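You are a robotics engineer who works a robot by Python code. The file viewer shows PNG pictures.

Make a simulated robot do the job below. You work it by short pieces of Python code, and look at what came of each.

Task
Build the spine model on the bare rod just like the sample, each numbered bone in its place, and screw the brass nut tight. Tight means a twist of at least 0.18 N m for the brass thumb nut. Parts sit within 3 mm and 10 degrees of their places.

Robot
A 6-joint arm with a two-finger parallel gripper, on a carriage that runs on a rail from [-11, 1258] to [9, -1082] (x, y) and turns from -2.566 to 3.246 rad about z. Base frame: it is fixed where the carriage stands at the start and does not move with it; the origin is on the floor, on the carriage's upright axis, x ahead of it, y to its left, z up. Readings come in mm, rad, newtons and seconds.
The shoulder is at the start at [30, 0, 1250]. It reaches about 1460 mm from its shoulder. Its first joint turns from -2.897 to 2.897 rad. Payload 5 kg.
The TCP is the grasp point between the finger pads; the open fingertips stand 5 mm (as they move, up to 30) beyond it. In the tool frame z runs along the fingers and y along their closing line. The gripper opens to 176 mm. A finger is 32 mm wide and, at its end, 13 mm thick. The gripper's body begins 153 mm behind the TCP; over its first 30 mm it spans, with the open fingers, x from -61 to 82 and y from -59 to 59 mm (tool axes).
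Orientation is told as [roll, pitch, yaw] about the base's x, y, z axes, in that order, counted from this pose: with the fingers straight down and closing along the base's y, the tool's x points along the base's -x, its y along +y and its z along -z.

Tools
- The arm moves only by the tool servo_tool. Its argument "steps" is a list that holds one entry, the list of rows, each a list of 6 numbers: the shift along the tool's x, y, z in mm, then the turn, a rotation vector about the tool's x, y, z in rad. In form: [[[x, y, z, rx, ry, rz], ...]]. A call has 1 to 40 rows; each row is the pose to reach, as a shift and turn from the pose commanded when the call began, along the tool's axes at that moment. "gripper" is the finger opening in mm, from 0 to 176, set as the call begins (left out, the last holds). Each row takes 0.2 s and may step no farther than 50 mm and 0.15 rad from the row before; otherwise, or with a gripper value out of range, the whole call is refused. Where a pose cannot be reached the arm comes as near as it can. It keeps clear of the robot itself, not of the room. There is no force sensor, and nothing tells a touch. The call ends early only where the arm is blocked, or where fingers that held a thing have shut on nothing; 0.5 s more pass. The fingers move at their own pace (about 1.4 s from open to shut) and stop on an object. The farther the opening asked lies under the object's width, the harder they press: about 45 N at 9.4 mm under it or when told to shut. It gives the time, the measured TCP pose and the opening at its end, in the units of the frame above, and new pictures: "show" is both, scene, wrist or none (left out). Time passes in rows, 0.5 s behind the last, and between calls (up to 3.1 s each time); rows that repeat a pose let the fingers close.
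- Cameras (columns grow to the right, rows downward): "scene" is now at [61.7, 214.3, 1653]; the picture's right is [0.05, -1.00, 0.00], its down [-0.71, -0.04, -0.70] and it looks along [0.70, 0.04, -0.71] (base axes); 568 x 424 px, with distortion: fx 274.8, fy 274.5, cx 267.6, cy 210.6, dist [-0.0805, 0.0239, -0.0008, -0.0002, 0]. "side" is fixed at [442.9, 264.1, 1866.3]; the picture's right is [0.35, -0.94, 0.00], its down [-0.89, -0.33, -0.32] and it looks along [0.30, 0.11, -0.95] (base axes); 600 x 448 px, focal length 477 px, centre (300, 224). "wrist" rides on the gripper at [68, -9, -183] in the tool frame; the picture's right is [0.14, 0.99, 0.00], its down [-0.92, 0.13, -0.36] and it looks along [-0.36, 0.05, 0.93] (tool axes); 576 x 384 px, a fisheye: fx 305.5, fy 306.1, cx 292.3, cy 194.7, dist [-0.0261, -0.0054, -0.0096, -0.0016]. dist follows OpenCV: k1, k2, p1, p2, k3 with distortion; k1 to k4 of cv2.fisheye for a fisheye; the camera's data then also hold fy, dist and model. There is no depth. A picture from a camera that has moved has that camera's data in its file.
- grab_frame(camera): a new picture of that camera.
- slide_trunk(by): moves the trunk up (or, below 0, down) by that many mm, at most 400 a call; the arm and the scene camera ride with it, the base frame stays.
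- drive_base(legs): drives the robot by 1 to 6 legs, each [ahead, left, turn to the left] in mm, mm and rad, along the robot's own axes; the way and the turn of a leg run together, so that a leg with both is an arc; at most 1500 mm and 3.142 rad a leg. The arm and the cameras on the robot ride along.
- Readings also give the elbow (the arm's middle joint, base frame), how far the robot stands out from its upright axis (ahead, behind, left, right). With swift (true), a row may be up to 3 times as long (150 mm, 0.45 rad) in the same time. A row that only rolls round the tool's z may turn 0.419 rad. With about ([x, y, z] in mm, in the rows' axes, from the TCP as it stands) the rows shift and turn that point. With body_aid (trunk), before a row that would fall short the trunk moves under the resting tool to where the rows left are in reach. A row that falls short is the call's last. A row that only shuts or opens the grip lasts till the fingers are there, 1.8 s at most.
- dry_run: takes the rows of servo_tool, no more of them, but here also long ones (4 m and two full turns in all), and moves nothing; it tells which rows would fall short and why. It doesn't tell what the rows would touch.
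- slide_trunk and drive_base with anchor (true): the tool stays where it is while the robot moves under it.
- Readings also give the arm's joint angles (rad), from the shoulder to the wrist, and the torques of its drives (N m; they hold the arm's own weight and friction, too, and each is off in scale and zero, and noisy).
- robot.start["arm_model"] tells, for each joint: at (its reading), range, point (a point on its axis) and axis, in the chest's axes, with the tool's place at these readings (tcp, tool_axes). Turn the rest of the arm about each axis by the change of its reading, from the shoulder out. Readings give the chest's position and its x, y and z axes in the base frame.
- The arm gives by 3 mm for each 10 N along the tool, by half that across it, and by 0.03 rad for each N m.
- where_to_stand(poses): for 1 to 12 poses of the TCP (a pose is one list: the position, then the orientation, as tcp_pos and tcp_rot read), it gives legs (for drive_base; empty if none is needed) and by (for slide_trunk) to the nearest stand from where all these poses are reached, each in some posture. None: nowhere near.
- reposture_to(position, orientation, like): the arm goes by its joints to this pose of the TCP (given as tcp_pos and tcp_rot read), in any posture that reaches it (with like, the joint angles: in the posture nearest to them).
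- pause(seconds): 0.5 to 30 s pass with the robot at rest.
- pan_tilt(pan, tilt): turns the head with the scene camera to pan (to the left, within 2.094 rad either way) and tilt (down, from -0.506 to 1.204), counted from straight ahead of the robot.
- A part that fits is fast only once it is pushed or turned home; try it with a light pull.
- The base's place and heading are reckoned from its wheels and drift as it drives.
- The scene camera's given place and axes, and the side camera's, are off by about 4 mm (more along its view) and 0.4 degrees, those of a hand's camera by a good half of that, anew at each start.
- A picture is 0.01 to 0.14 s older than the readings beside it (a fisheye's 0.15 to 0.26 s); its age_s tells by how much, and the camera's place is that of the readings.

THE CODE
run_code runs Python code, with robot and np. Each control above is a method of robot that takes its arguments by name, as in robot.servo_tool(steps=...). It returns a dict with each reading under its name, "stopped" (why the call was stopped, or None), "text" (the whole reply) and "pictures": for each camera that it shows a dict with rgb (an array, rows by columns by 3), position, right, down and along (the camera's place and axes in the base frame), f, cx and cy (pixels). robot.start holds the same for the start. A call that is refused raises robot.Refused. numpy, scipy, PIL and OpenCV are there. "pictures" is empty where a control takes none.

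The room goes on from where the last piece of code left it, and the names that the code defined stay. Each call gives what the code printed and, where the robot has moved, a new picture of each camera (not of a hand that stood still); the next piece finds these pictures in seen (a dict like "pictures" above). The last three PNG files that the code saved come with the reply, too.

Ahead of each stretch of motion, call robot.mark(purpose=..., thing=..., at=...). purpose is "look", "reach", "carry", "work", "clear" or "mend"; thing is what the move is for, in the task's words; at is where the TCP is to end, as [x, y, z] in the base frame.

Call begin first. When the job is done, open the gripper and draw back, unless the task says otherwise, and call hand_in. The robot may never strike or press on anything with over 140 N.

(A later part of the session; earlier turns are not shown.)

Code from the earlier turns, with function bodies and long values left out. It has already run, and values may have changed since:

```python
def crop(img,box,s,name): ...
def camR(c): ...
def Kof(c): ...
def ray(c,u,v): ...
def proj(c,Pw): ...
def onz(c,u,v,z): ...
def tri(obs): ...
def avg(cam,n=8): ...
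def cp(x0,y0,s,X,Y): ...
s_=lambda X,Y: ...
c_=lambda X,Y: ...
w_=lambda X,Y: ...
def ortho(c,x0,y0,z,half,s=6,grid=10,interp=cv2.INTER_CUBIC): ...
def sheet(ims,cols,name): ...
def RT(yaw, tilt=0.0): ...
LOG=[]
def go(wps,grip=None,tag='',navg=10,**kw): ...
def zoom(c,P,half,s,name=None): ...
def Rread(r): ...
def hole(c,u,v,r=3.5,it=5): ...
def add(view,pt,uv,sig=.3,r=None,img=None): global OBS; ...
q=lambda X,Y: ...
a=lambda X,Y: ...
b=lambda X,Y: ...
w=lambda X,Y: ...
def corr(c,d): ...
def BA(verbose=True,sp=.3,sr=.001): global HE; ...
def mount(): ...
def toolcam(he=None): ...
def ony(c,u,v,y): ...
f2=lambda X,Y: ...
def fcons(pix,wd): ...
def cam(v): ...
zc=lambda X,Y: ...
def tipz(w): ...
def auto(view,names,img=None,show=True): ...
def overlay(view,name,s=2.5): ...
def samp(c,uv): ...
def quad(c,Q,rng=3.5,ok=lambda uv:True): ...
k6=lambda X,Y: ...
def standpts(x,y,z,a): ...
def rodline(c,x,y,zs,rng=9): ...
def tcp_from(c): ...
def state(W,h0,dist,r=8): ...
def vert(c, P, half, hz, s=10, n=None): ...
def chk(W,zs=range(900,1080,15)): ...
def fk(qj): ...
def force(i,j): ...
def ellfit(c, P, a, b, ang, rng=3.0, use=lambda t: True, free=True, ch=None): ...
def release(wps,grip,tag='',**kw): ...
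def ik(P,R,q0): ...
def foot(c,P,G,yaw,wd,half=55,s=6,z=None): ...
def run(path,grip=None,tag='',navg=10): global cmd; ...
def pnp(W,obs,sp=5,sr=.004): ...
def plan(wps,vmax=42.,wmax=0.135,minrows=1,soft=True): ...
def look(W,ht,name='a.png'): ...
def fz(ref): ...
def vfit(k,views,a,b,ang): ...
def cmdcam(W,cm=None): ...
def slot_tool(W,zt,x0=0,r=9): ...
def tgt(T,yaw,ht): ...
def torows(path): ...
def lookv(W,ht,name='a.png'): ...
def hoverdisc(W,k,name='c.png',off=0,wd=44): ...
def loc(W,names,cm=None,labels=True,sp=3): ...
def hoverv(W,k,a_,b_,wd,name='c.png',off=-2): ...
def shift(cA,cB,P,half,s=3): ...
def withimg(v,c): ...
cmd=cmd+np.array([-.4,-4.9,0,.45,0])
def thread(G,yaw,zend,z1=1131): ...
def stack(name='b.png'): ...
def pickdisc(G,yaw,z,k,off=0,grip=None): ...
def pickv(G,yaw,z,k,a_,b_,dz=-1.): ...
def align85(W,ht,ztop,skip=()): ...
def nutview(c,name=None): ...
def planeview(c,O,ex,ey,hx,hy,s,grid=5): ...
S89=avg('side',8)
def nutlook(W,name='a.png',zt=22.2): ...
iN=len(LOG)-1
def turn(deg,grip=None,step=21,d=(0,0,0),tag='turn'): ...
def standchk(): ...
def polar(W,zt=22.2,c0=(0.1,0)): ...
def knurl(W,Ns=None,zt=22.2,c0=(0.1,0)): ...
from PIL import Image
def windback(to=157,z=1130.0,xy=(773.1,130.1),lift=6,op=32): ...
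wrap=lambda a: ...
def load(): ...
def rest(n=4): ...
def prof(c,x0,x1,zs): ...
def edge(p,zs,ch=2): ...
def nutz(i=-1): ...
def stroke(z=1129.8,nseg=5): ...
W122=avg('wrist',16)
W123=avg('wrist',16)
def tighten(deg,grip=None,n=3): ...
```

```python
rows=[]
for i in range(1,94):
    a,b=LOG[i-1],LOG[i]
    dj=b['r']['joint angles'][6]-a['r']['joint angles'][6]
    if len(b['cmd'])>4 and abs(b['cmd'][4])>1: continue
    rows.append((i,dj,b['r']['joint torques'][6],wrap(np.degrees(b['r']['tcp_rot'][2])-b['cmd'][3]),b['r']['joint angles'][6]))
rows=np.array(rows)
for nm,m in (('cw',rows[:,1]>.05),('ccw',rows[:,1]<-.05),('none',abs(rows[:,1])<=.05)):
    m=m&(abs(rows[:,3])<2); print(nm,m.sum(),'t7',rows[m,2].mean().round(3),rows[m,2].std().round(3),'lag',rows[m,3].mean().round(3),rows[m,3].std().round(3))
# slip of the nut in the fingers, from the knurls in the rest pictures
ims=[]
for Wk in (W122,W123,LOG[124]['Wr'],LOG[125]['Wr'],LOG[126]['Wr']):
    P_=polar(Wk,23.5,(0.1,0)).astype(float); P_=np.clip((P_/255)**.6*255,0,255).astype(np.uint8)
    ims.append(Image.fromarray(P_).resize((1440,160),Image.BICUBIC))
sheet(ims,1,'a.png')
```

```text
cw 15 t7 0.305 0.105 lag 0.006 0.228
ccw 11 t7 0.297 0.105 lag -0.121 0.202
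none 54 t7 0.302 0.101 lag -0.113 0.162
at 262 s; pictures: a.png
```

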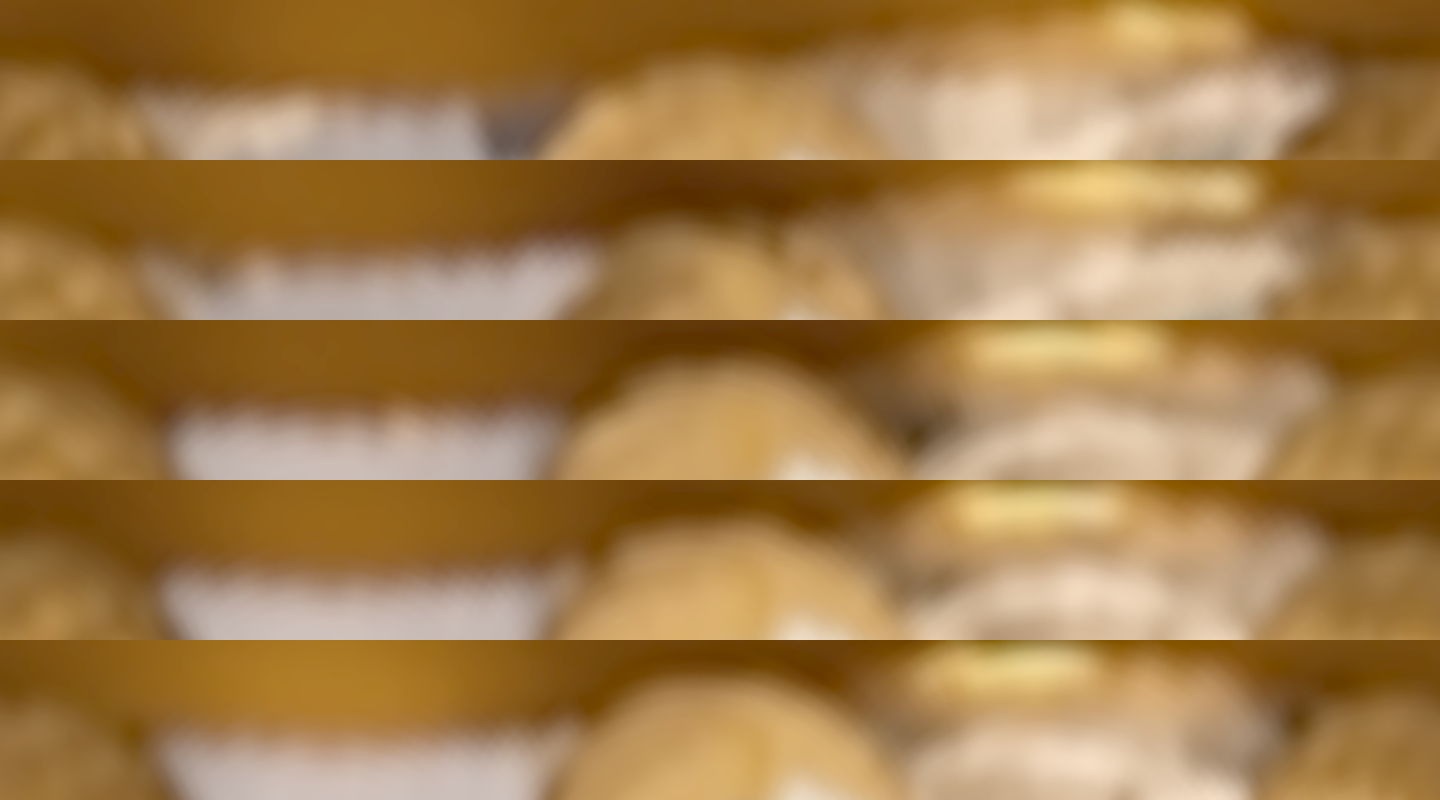

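```python
for k in range(2):
    tighten(18,n=3); L=LOG[-1]
    t=np.mean([L['r']['joint torques'][6]]+[r['joint torques'][6] for r in L['rest']])-.30
    print('twist',round(t,2))
    if t>.33 or L['r']['width']>25.4 or standchk()>.5: break
```

```text
127 tighten rows 4 t 263.3 cmd [ 773.1  129.8 1129.6 -126.     0. ] err [1.4 0.6 1.2] rot [   0.11    0.17 -125.76] w 26.5 tq [-10.11, -57.8, 2.52, -20.66, 0.4, 0.64, 0.59]
  F [ 0.3 -1.8 -1.5] (0.29, np.float64(0.23576396878431183))
  stand [[0.22, 0.38, 0.99], [0.52, -1.33, 0.97]]
t 264.8 t7 [0.46 0.67 0.5 ] mean [-11.24 -56.6    2.31 -22.    -0.03   0.62   0.54] lag [np.float64(0.12), np.float64(0.18), np.float64(0.18)] j7 [2.021, 2.023, 2.025] w 26.5 [774.5, 130.4, 1130.8]
(26, [(24, np.float64(0.2), 53)])
label [array([-2.4, -1.8]), array([-2.7, -1.2]), array([-3.9, -1.5]), array([-4. , -1.5])]
nut cmd [ 773.02  129.61 1107.36] side [ 776.44  130.77 1107.36]
twist 0.26
at 265 s; pictures: scene, wrist, side, a.png
```

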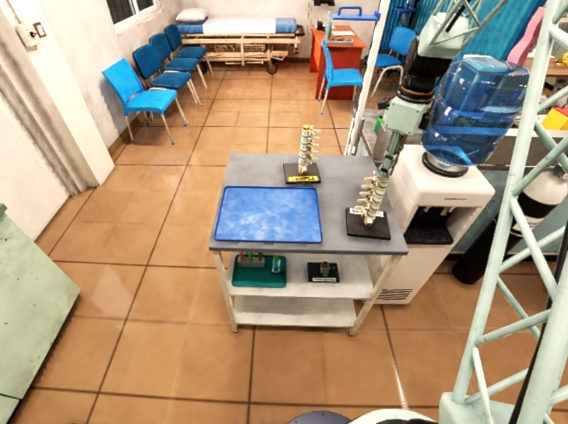

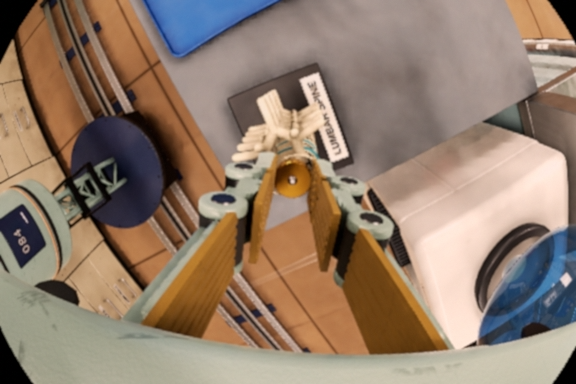

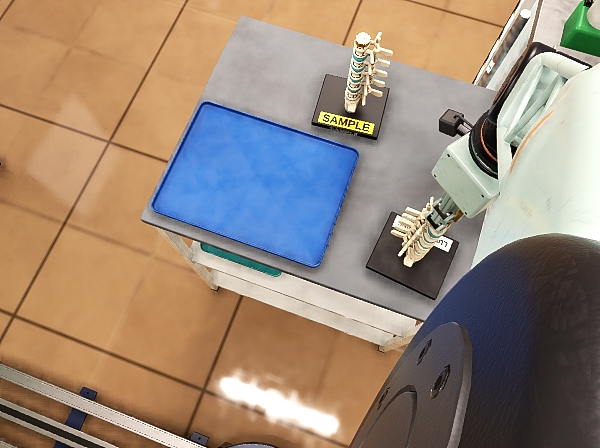

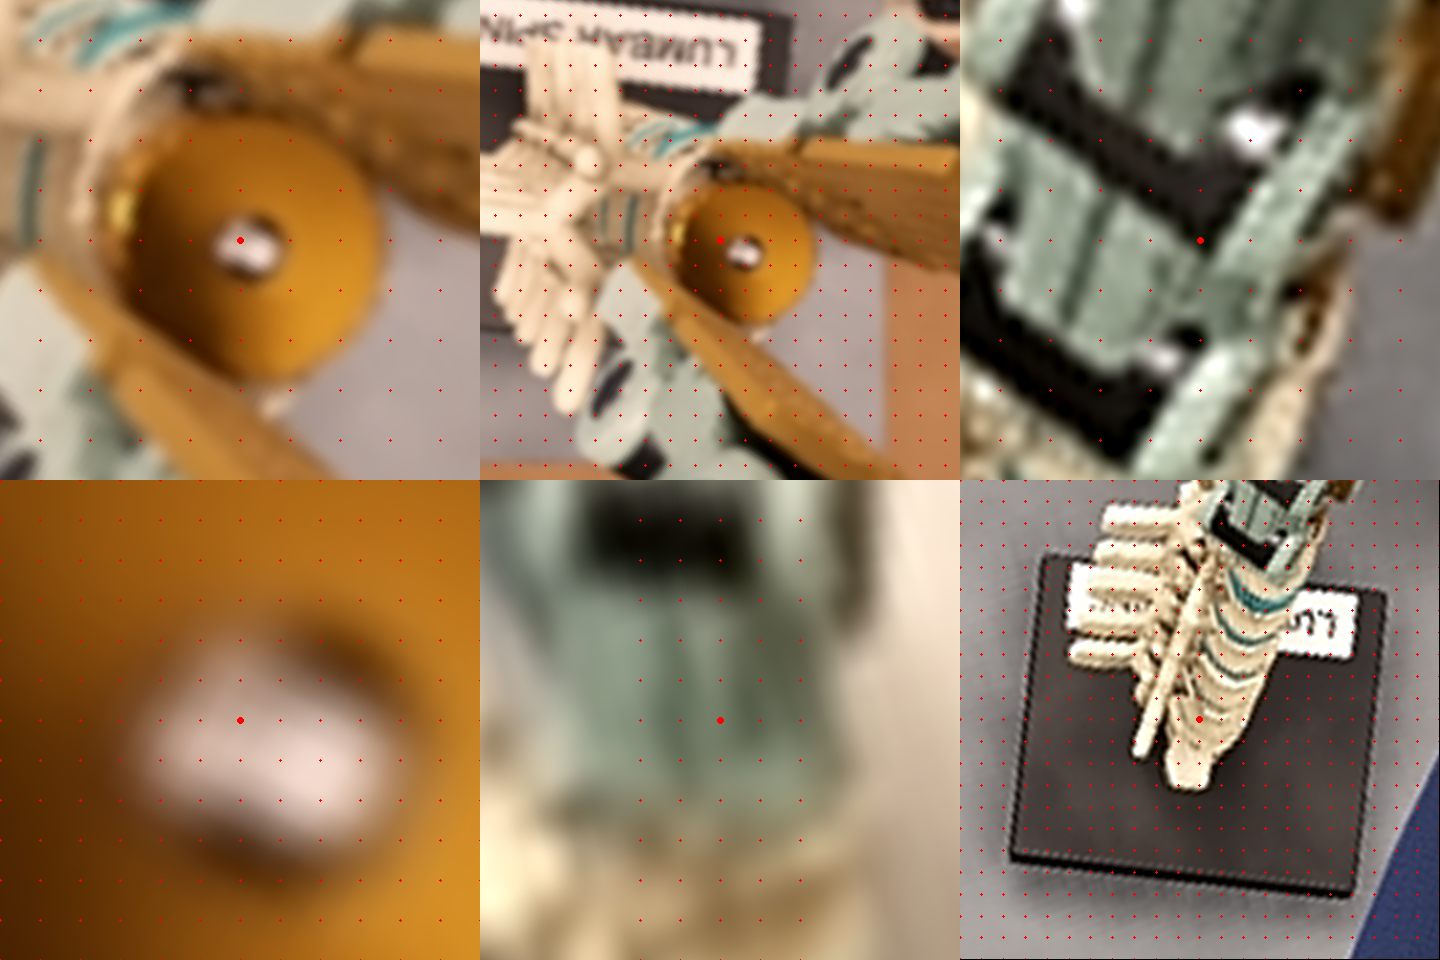

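```python
R127=rest(10); standchk()
tt=np.array([LOG[127]['r']['joint torques'][6]]+[r['joint torques'][6] for r in LOG[127]['rest']+R127])-.302
print(tt.round(2),tt.mean().round(3),(0.102/np.sqrt(len(tt))).round(3))
```

```text
t 269.9 t7 [0.42 0.61 0.46 0.58 0.63 0.53 0.35 0.37 0.45 0.43] mean [-11.72 -57.34   2.04 -21.94  -0.08   0.54   0.48] lag [np.float64(0.06), np.float64(0.06), np.float64(0.06), np.float64(0.06), np.float64(-0.11), np.float64(-0.11), np.float64(-0.11), np.float64(-0.11), np.float64(-0.11), np.float64(-0.11)] j7 [2.025, 2.025, 2.026, 2.026, 2.026, 2.026, 2.026, 2.026, 2.026, 2.026] w 26.5 [774.5, 130.4, 1130.8]
  stand [[0.23, 0.42, 0.99], [0.51, -1.33, 0.97]]
[0.29 0.16 0.37 0.2  0.12 0.31 0.16 0.28 0.33 0.23 0.05 0.07 0.15 0.13] 0.202 0.027
at 270 s; pictures: scene, wrist, side
```

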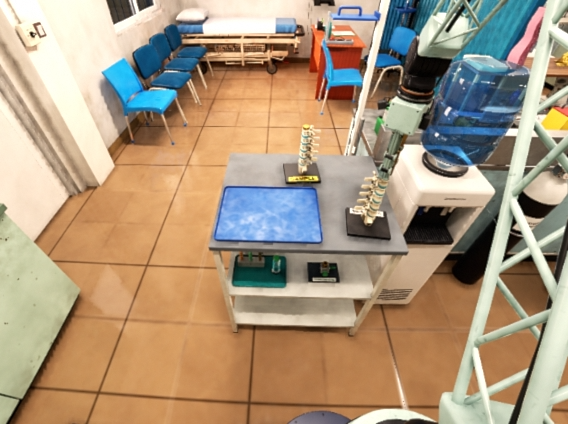

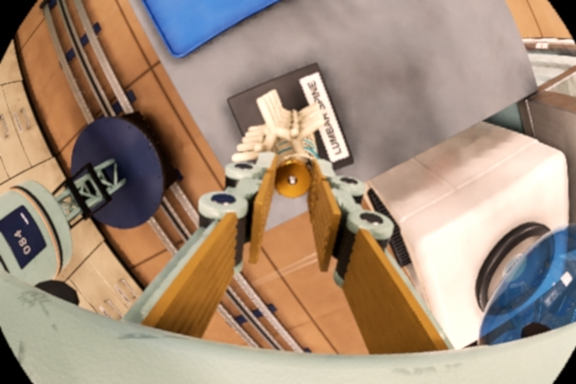

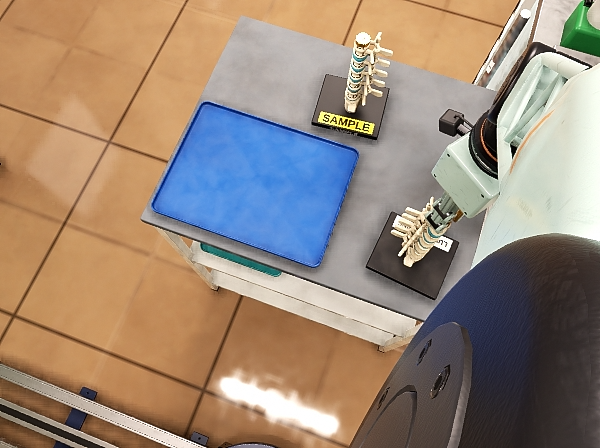

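```python
robot.mark(purpose='clear',thing='brass nut',at=[745,165,1270])
W=release([[773.1,129.8,1165,-126,0],[745,165,1270,-126,0]],36,tag='clear',soft=False)
standchk(); stack()
Image.fromarray(W['rgb']).resize((1152,768),Image.LANCZOS).save('w.png')
```

```text
128 clear rows 6 t 272.4 cmd [ 745.  165. 1270. -126.    0.] err [ 0.6  0.8 -1.1] rot [   0.      0.06 -126.11] w 36.0 tq [-12.41, -48.71, 1.55, -22.57, -0.19, 0.56, 0.17]
  stand [[0.22, 0.41, 0.99], [0.46, -1.26, 0.97]]
at 272 s; pictures: scene, wrist, side, b.png, w.png
```

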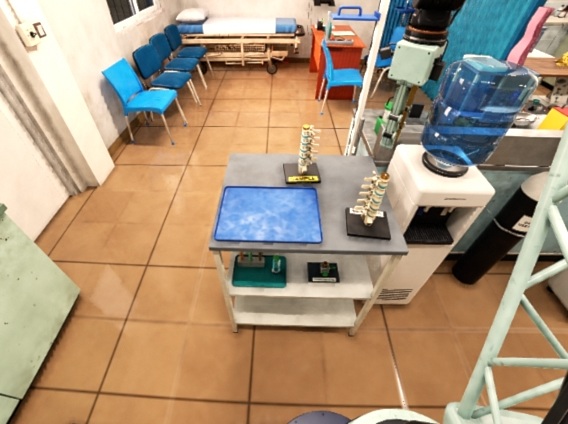

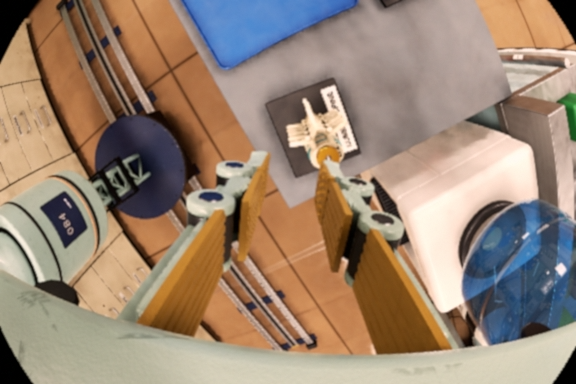

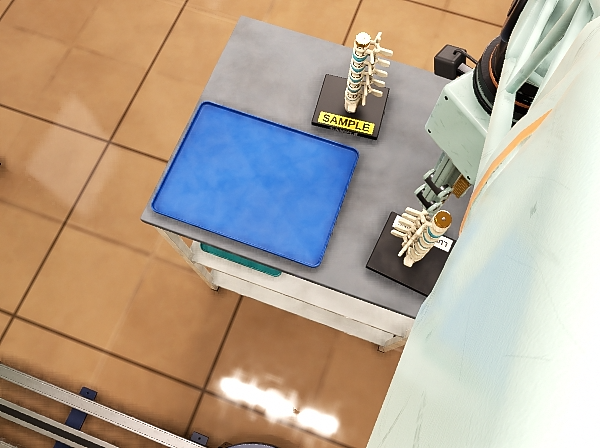

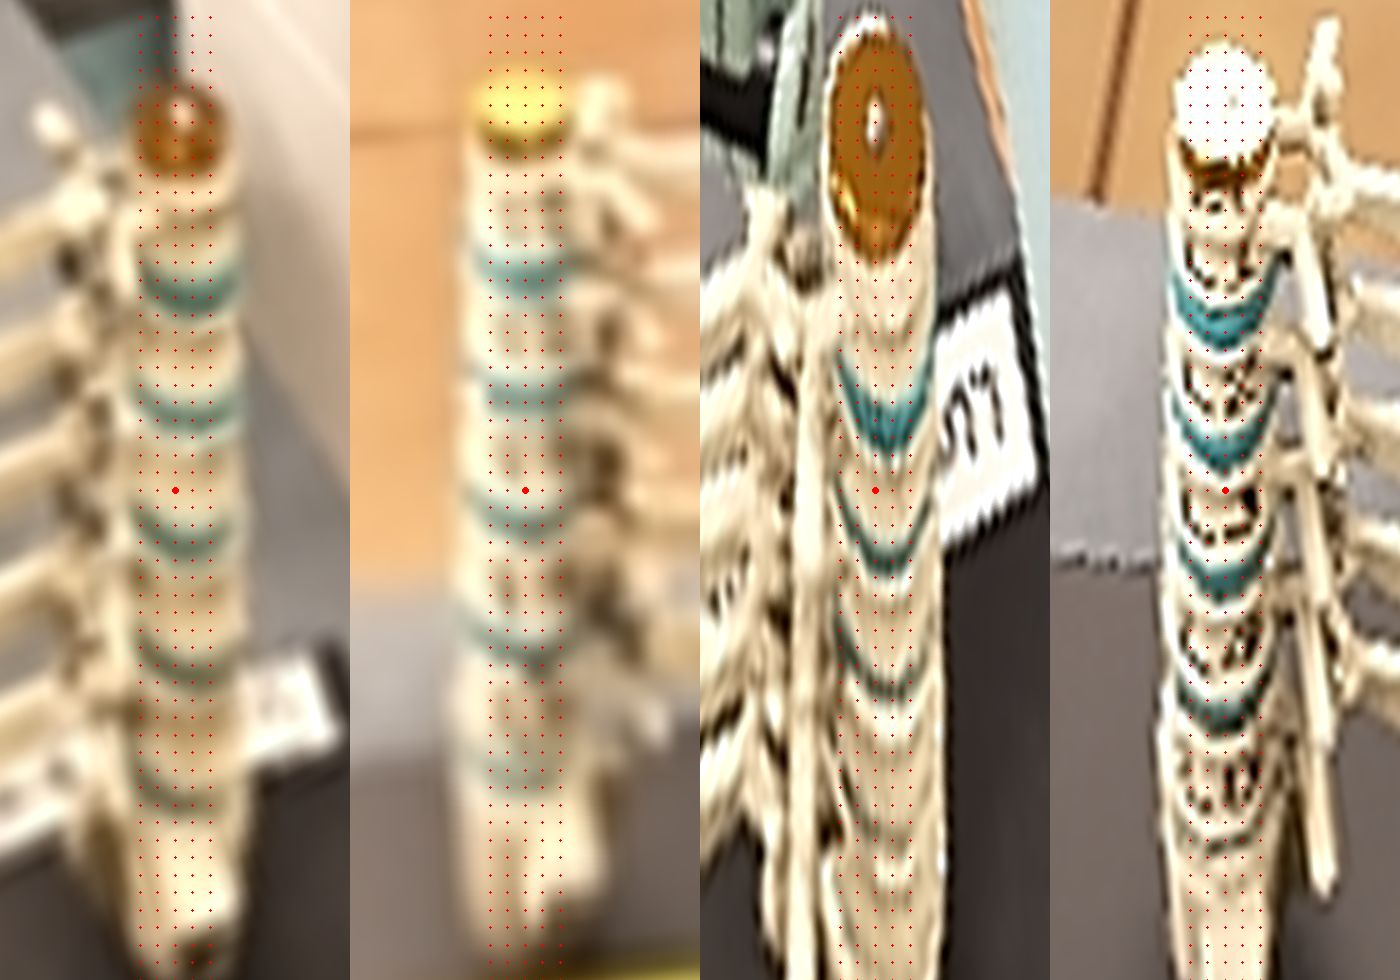

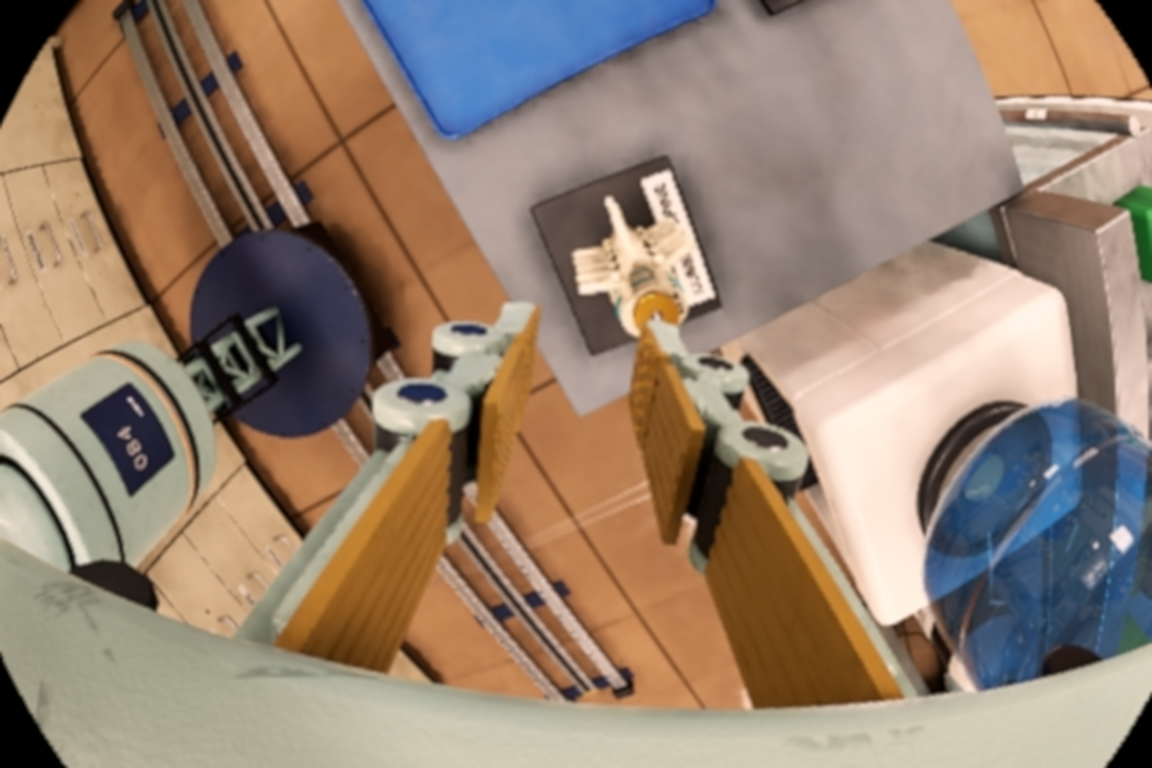

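```python
Sx=avg('side',16); Wx=avg('wrist',16)
a=Image.fromarray(Sx['rgb']).crop((360,190,470,300)).resize((550,550),Image.BICUBIC)
b=Image.fromarray(S89['rgb']).crop((360,190,470,300)).resize((550,550),Image.BICUBIC)
c=Image.fromarray(Sx['rgb']).crop((300,25,410,135)).resize((550,550),Image.BICUBIC)
d=Image.fromarray(Wx['rgb']).crop((260,70,370,180)).resize((550,550),Image.BICUBIC)
sheet([a,b,c,d],2,'a.png')
```

```text
at 272 s; pictures: a.png
```

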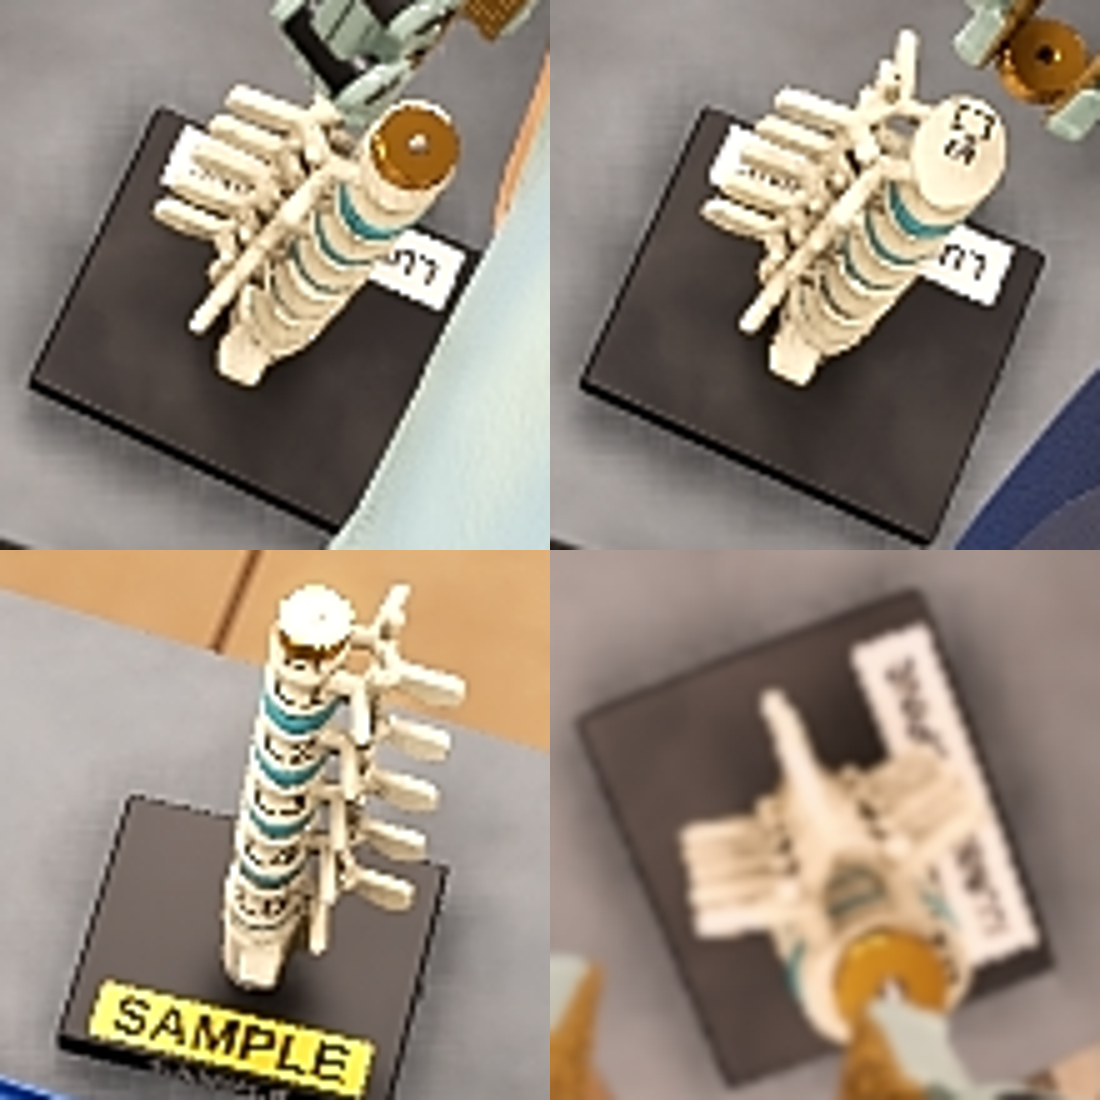

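Request:
hand_in()

```text
Handed in.
```

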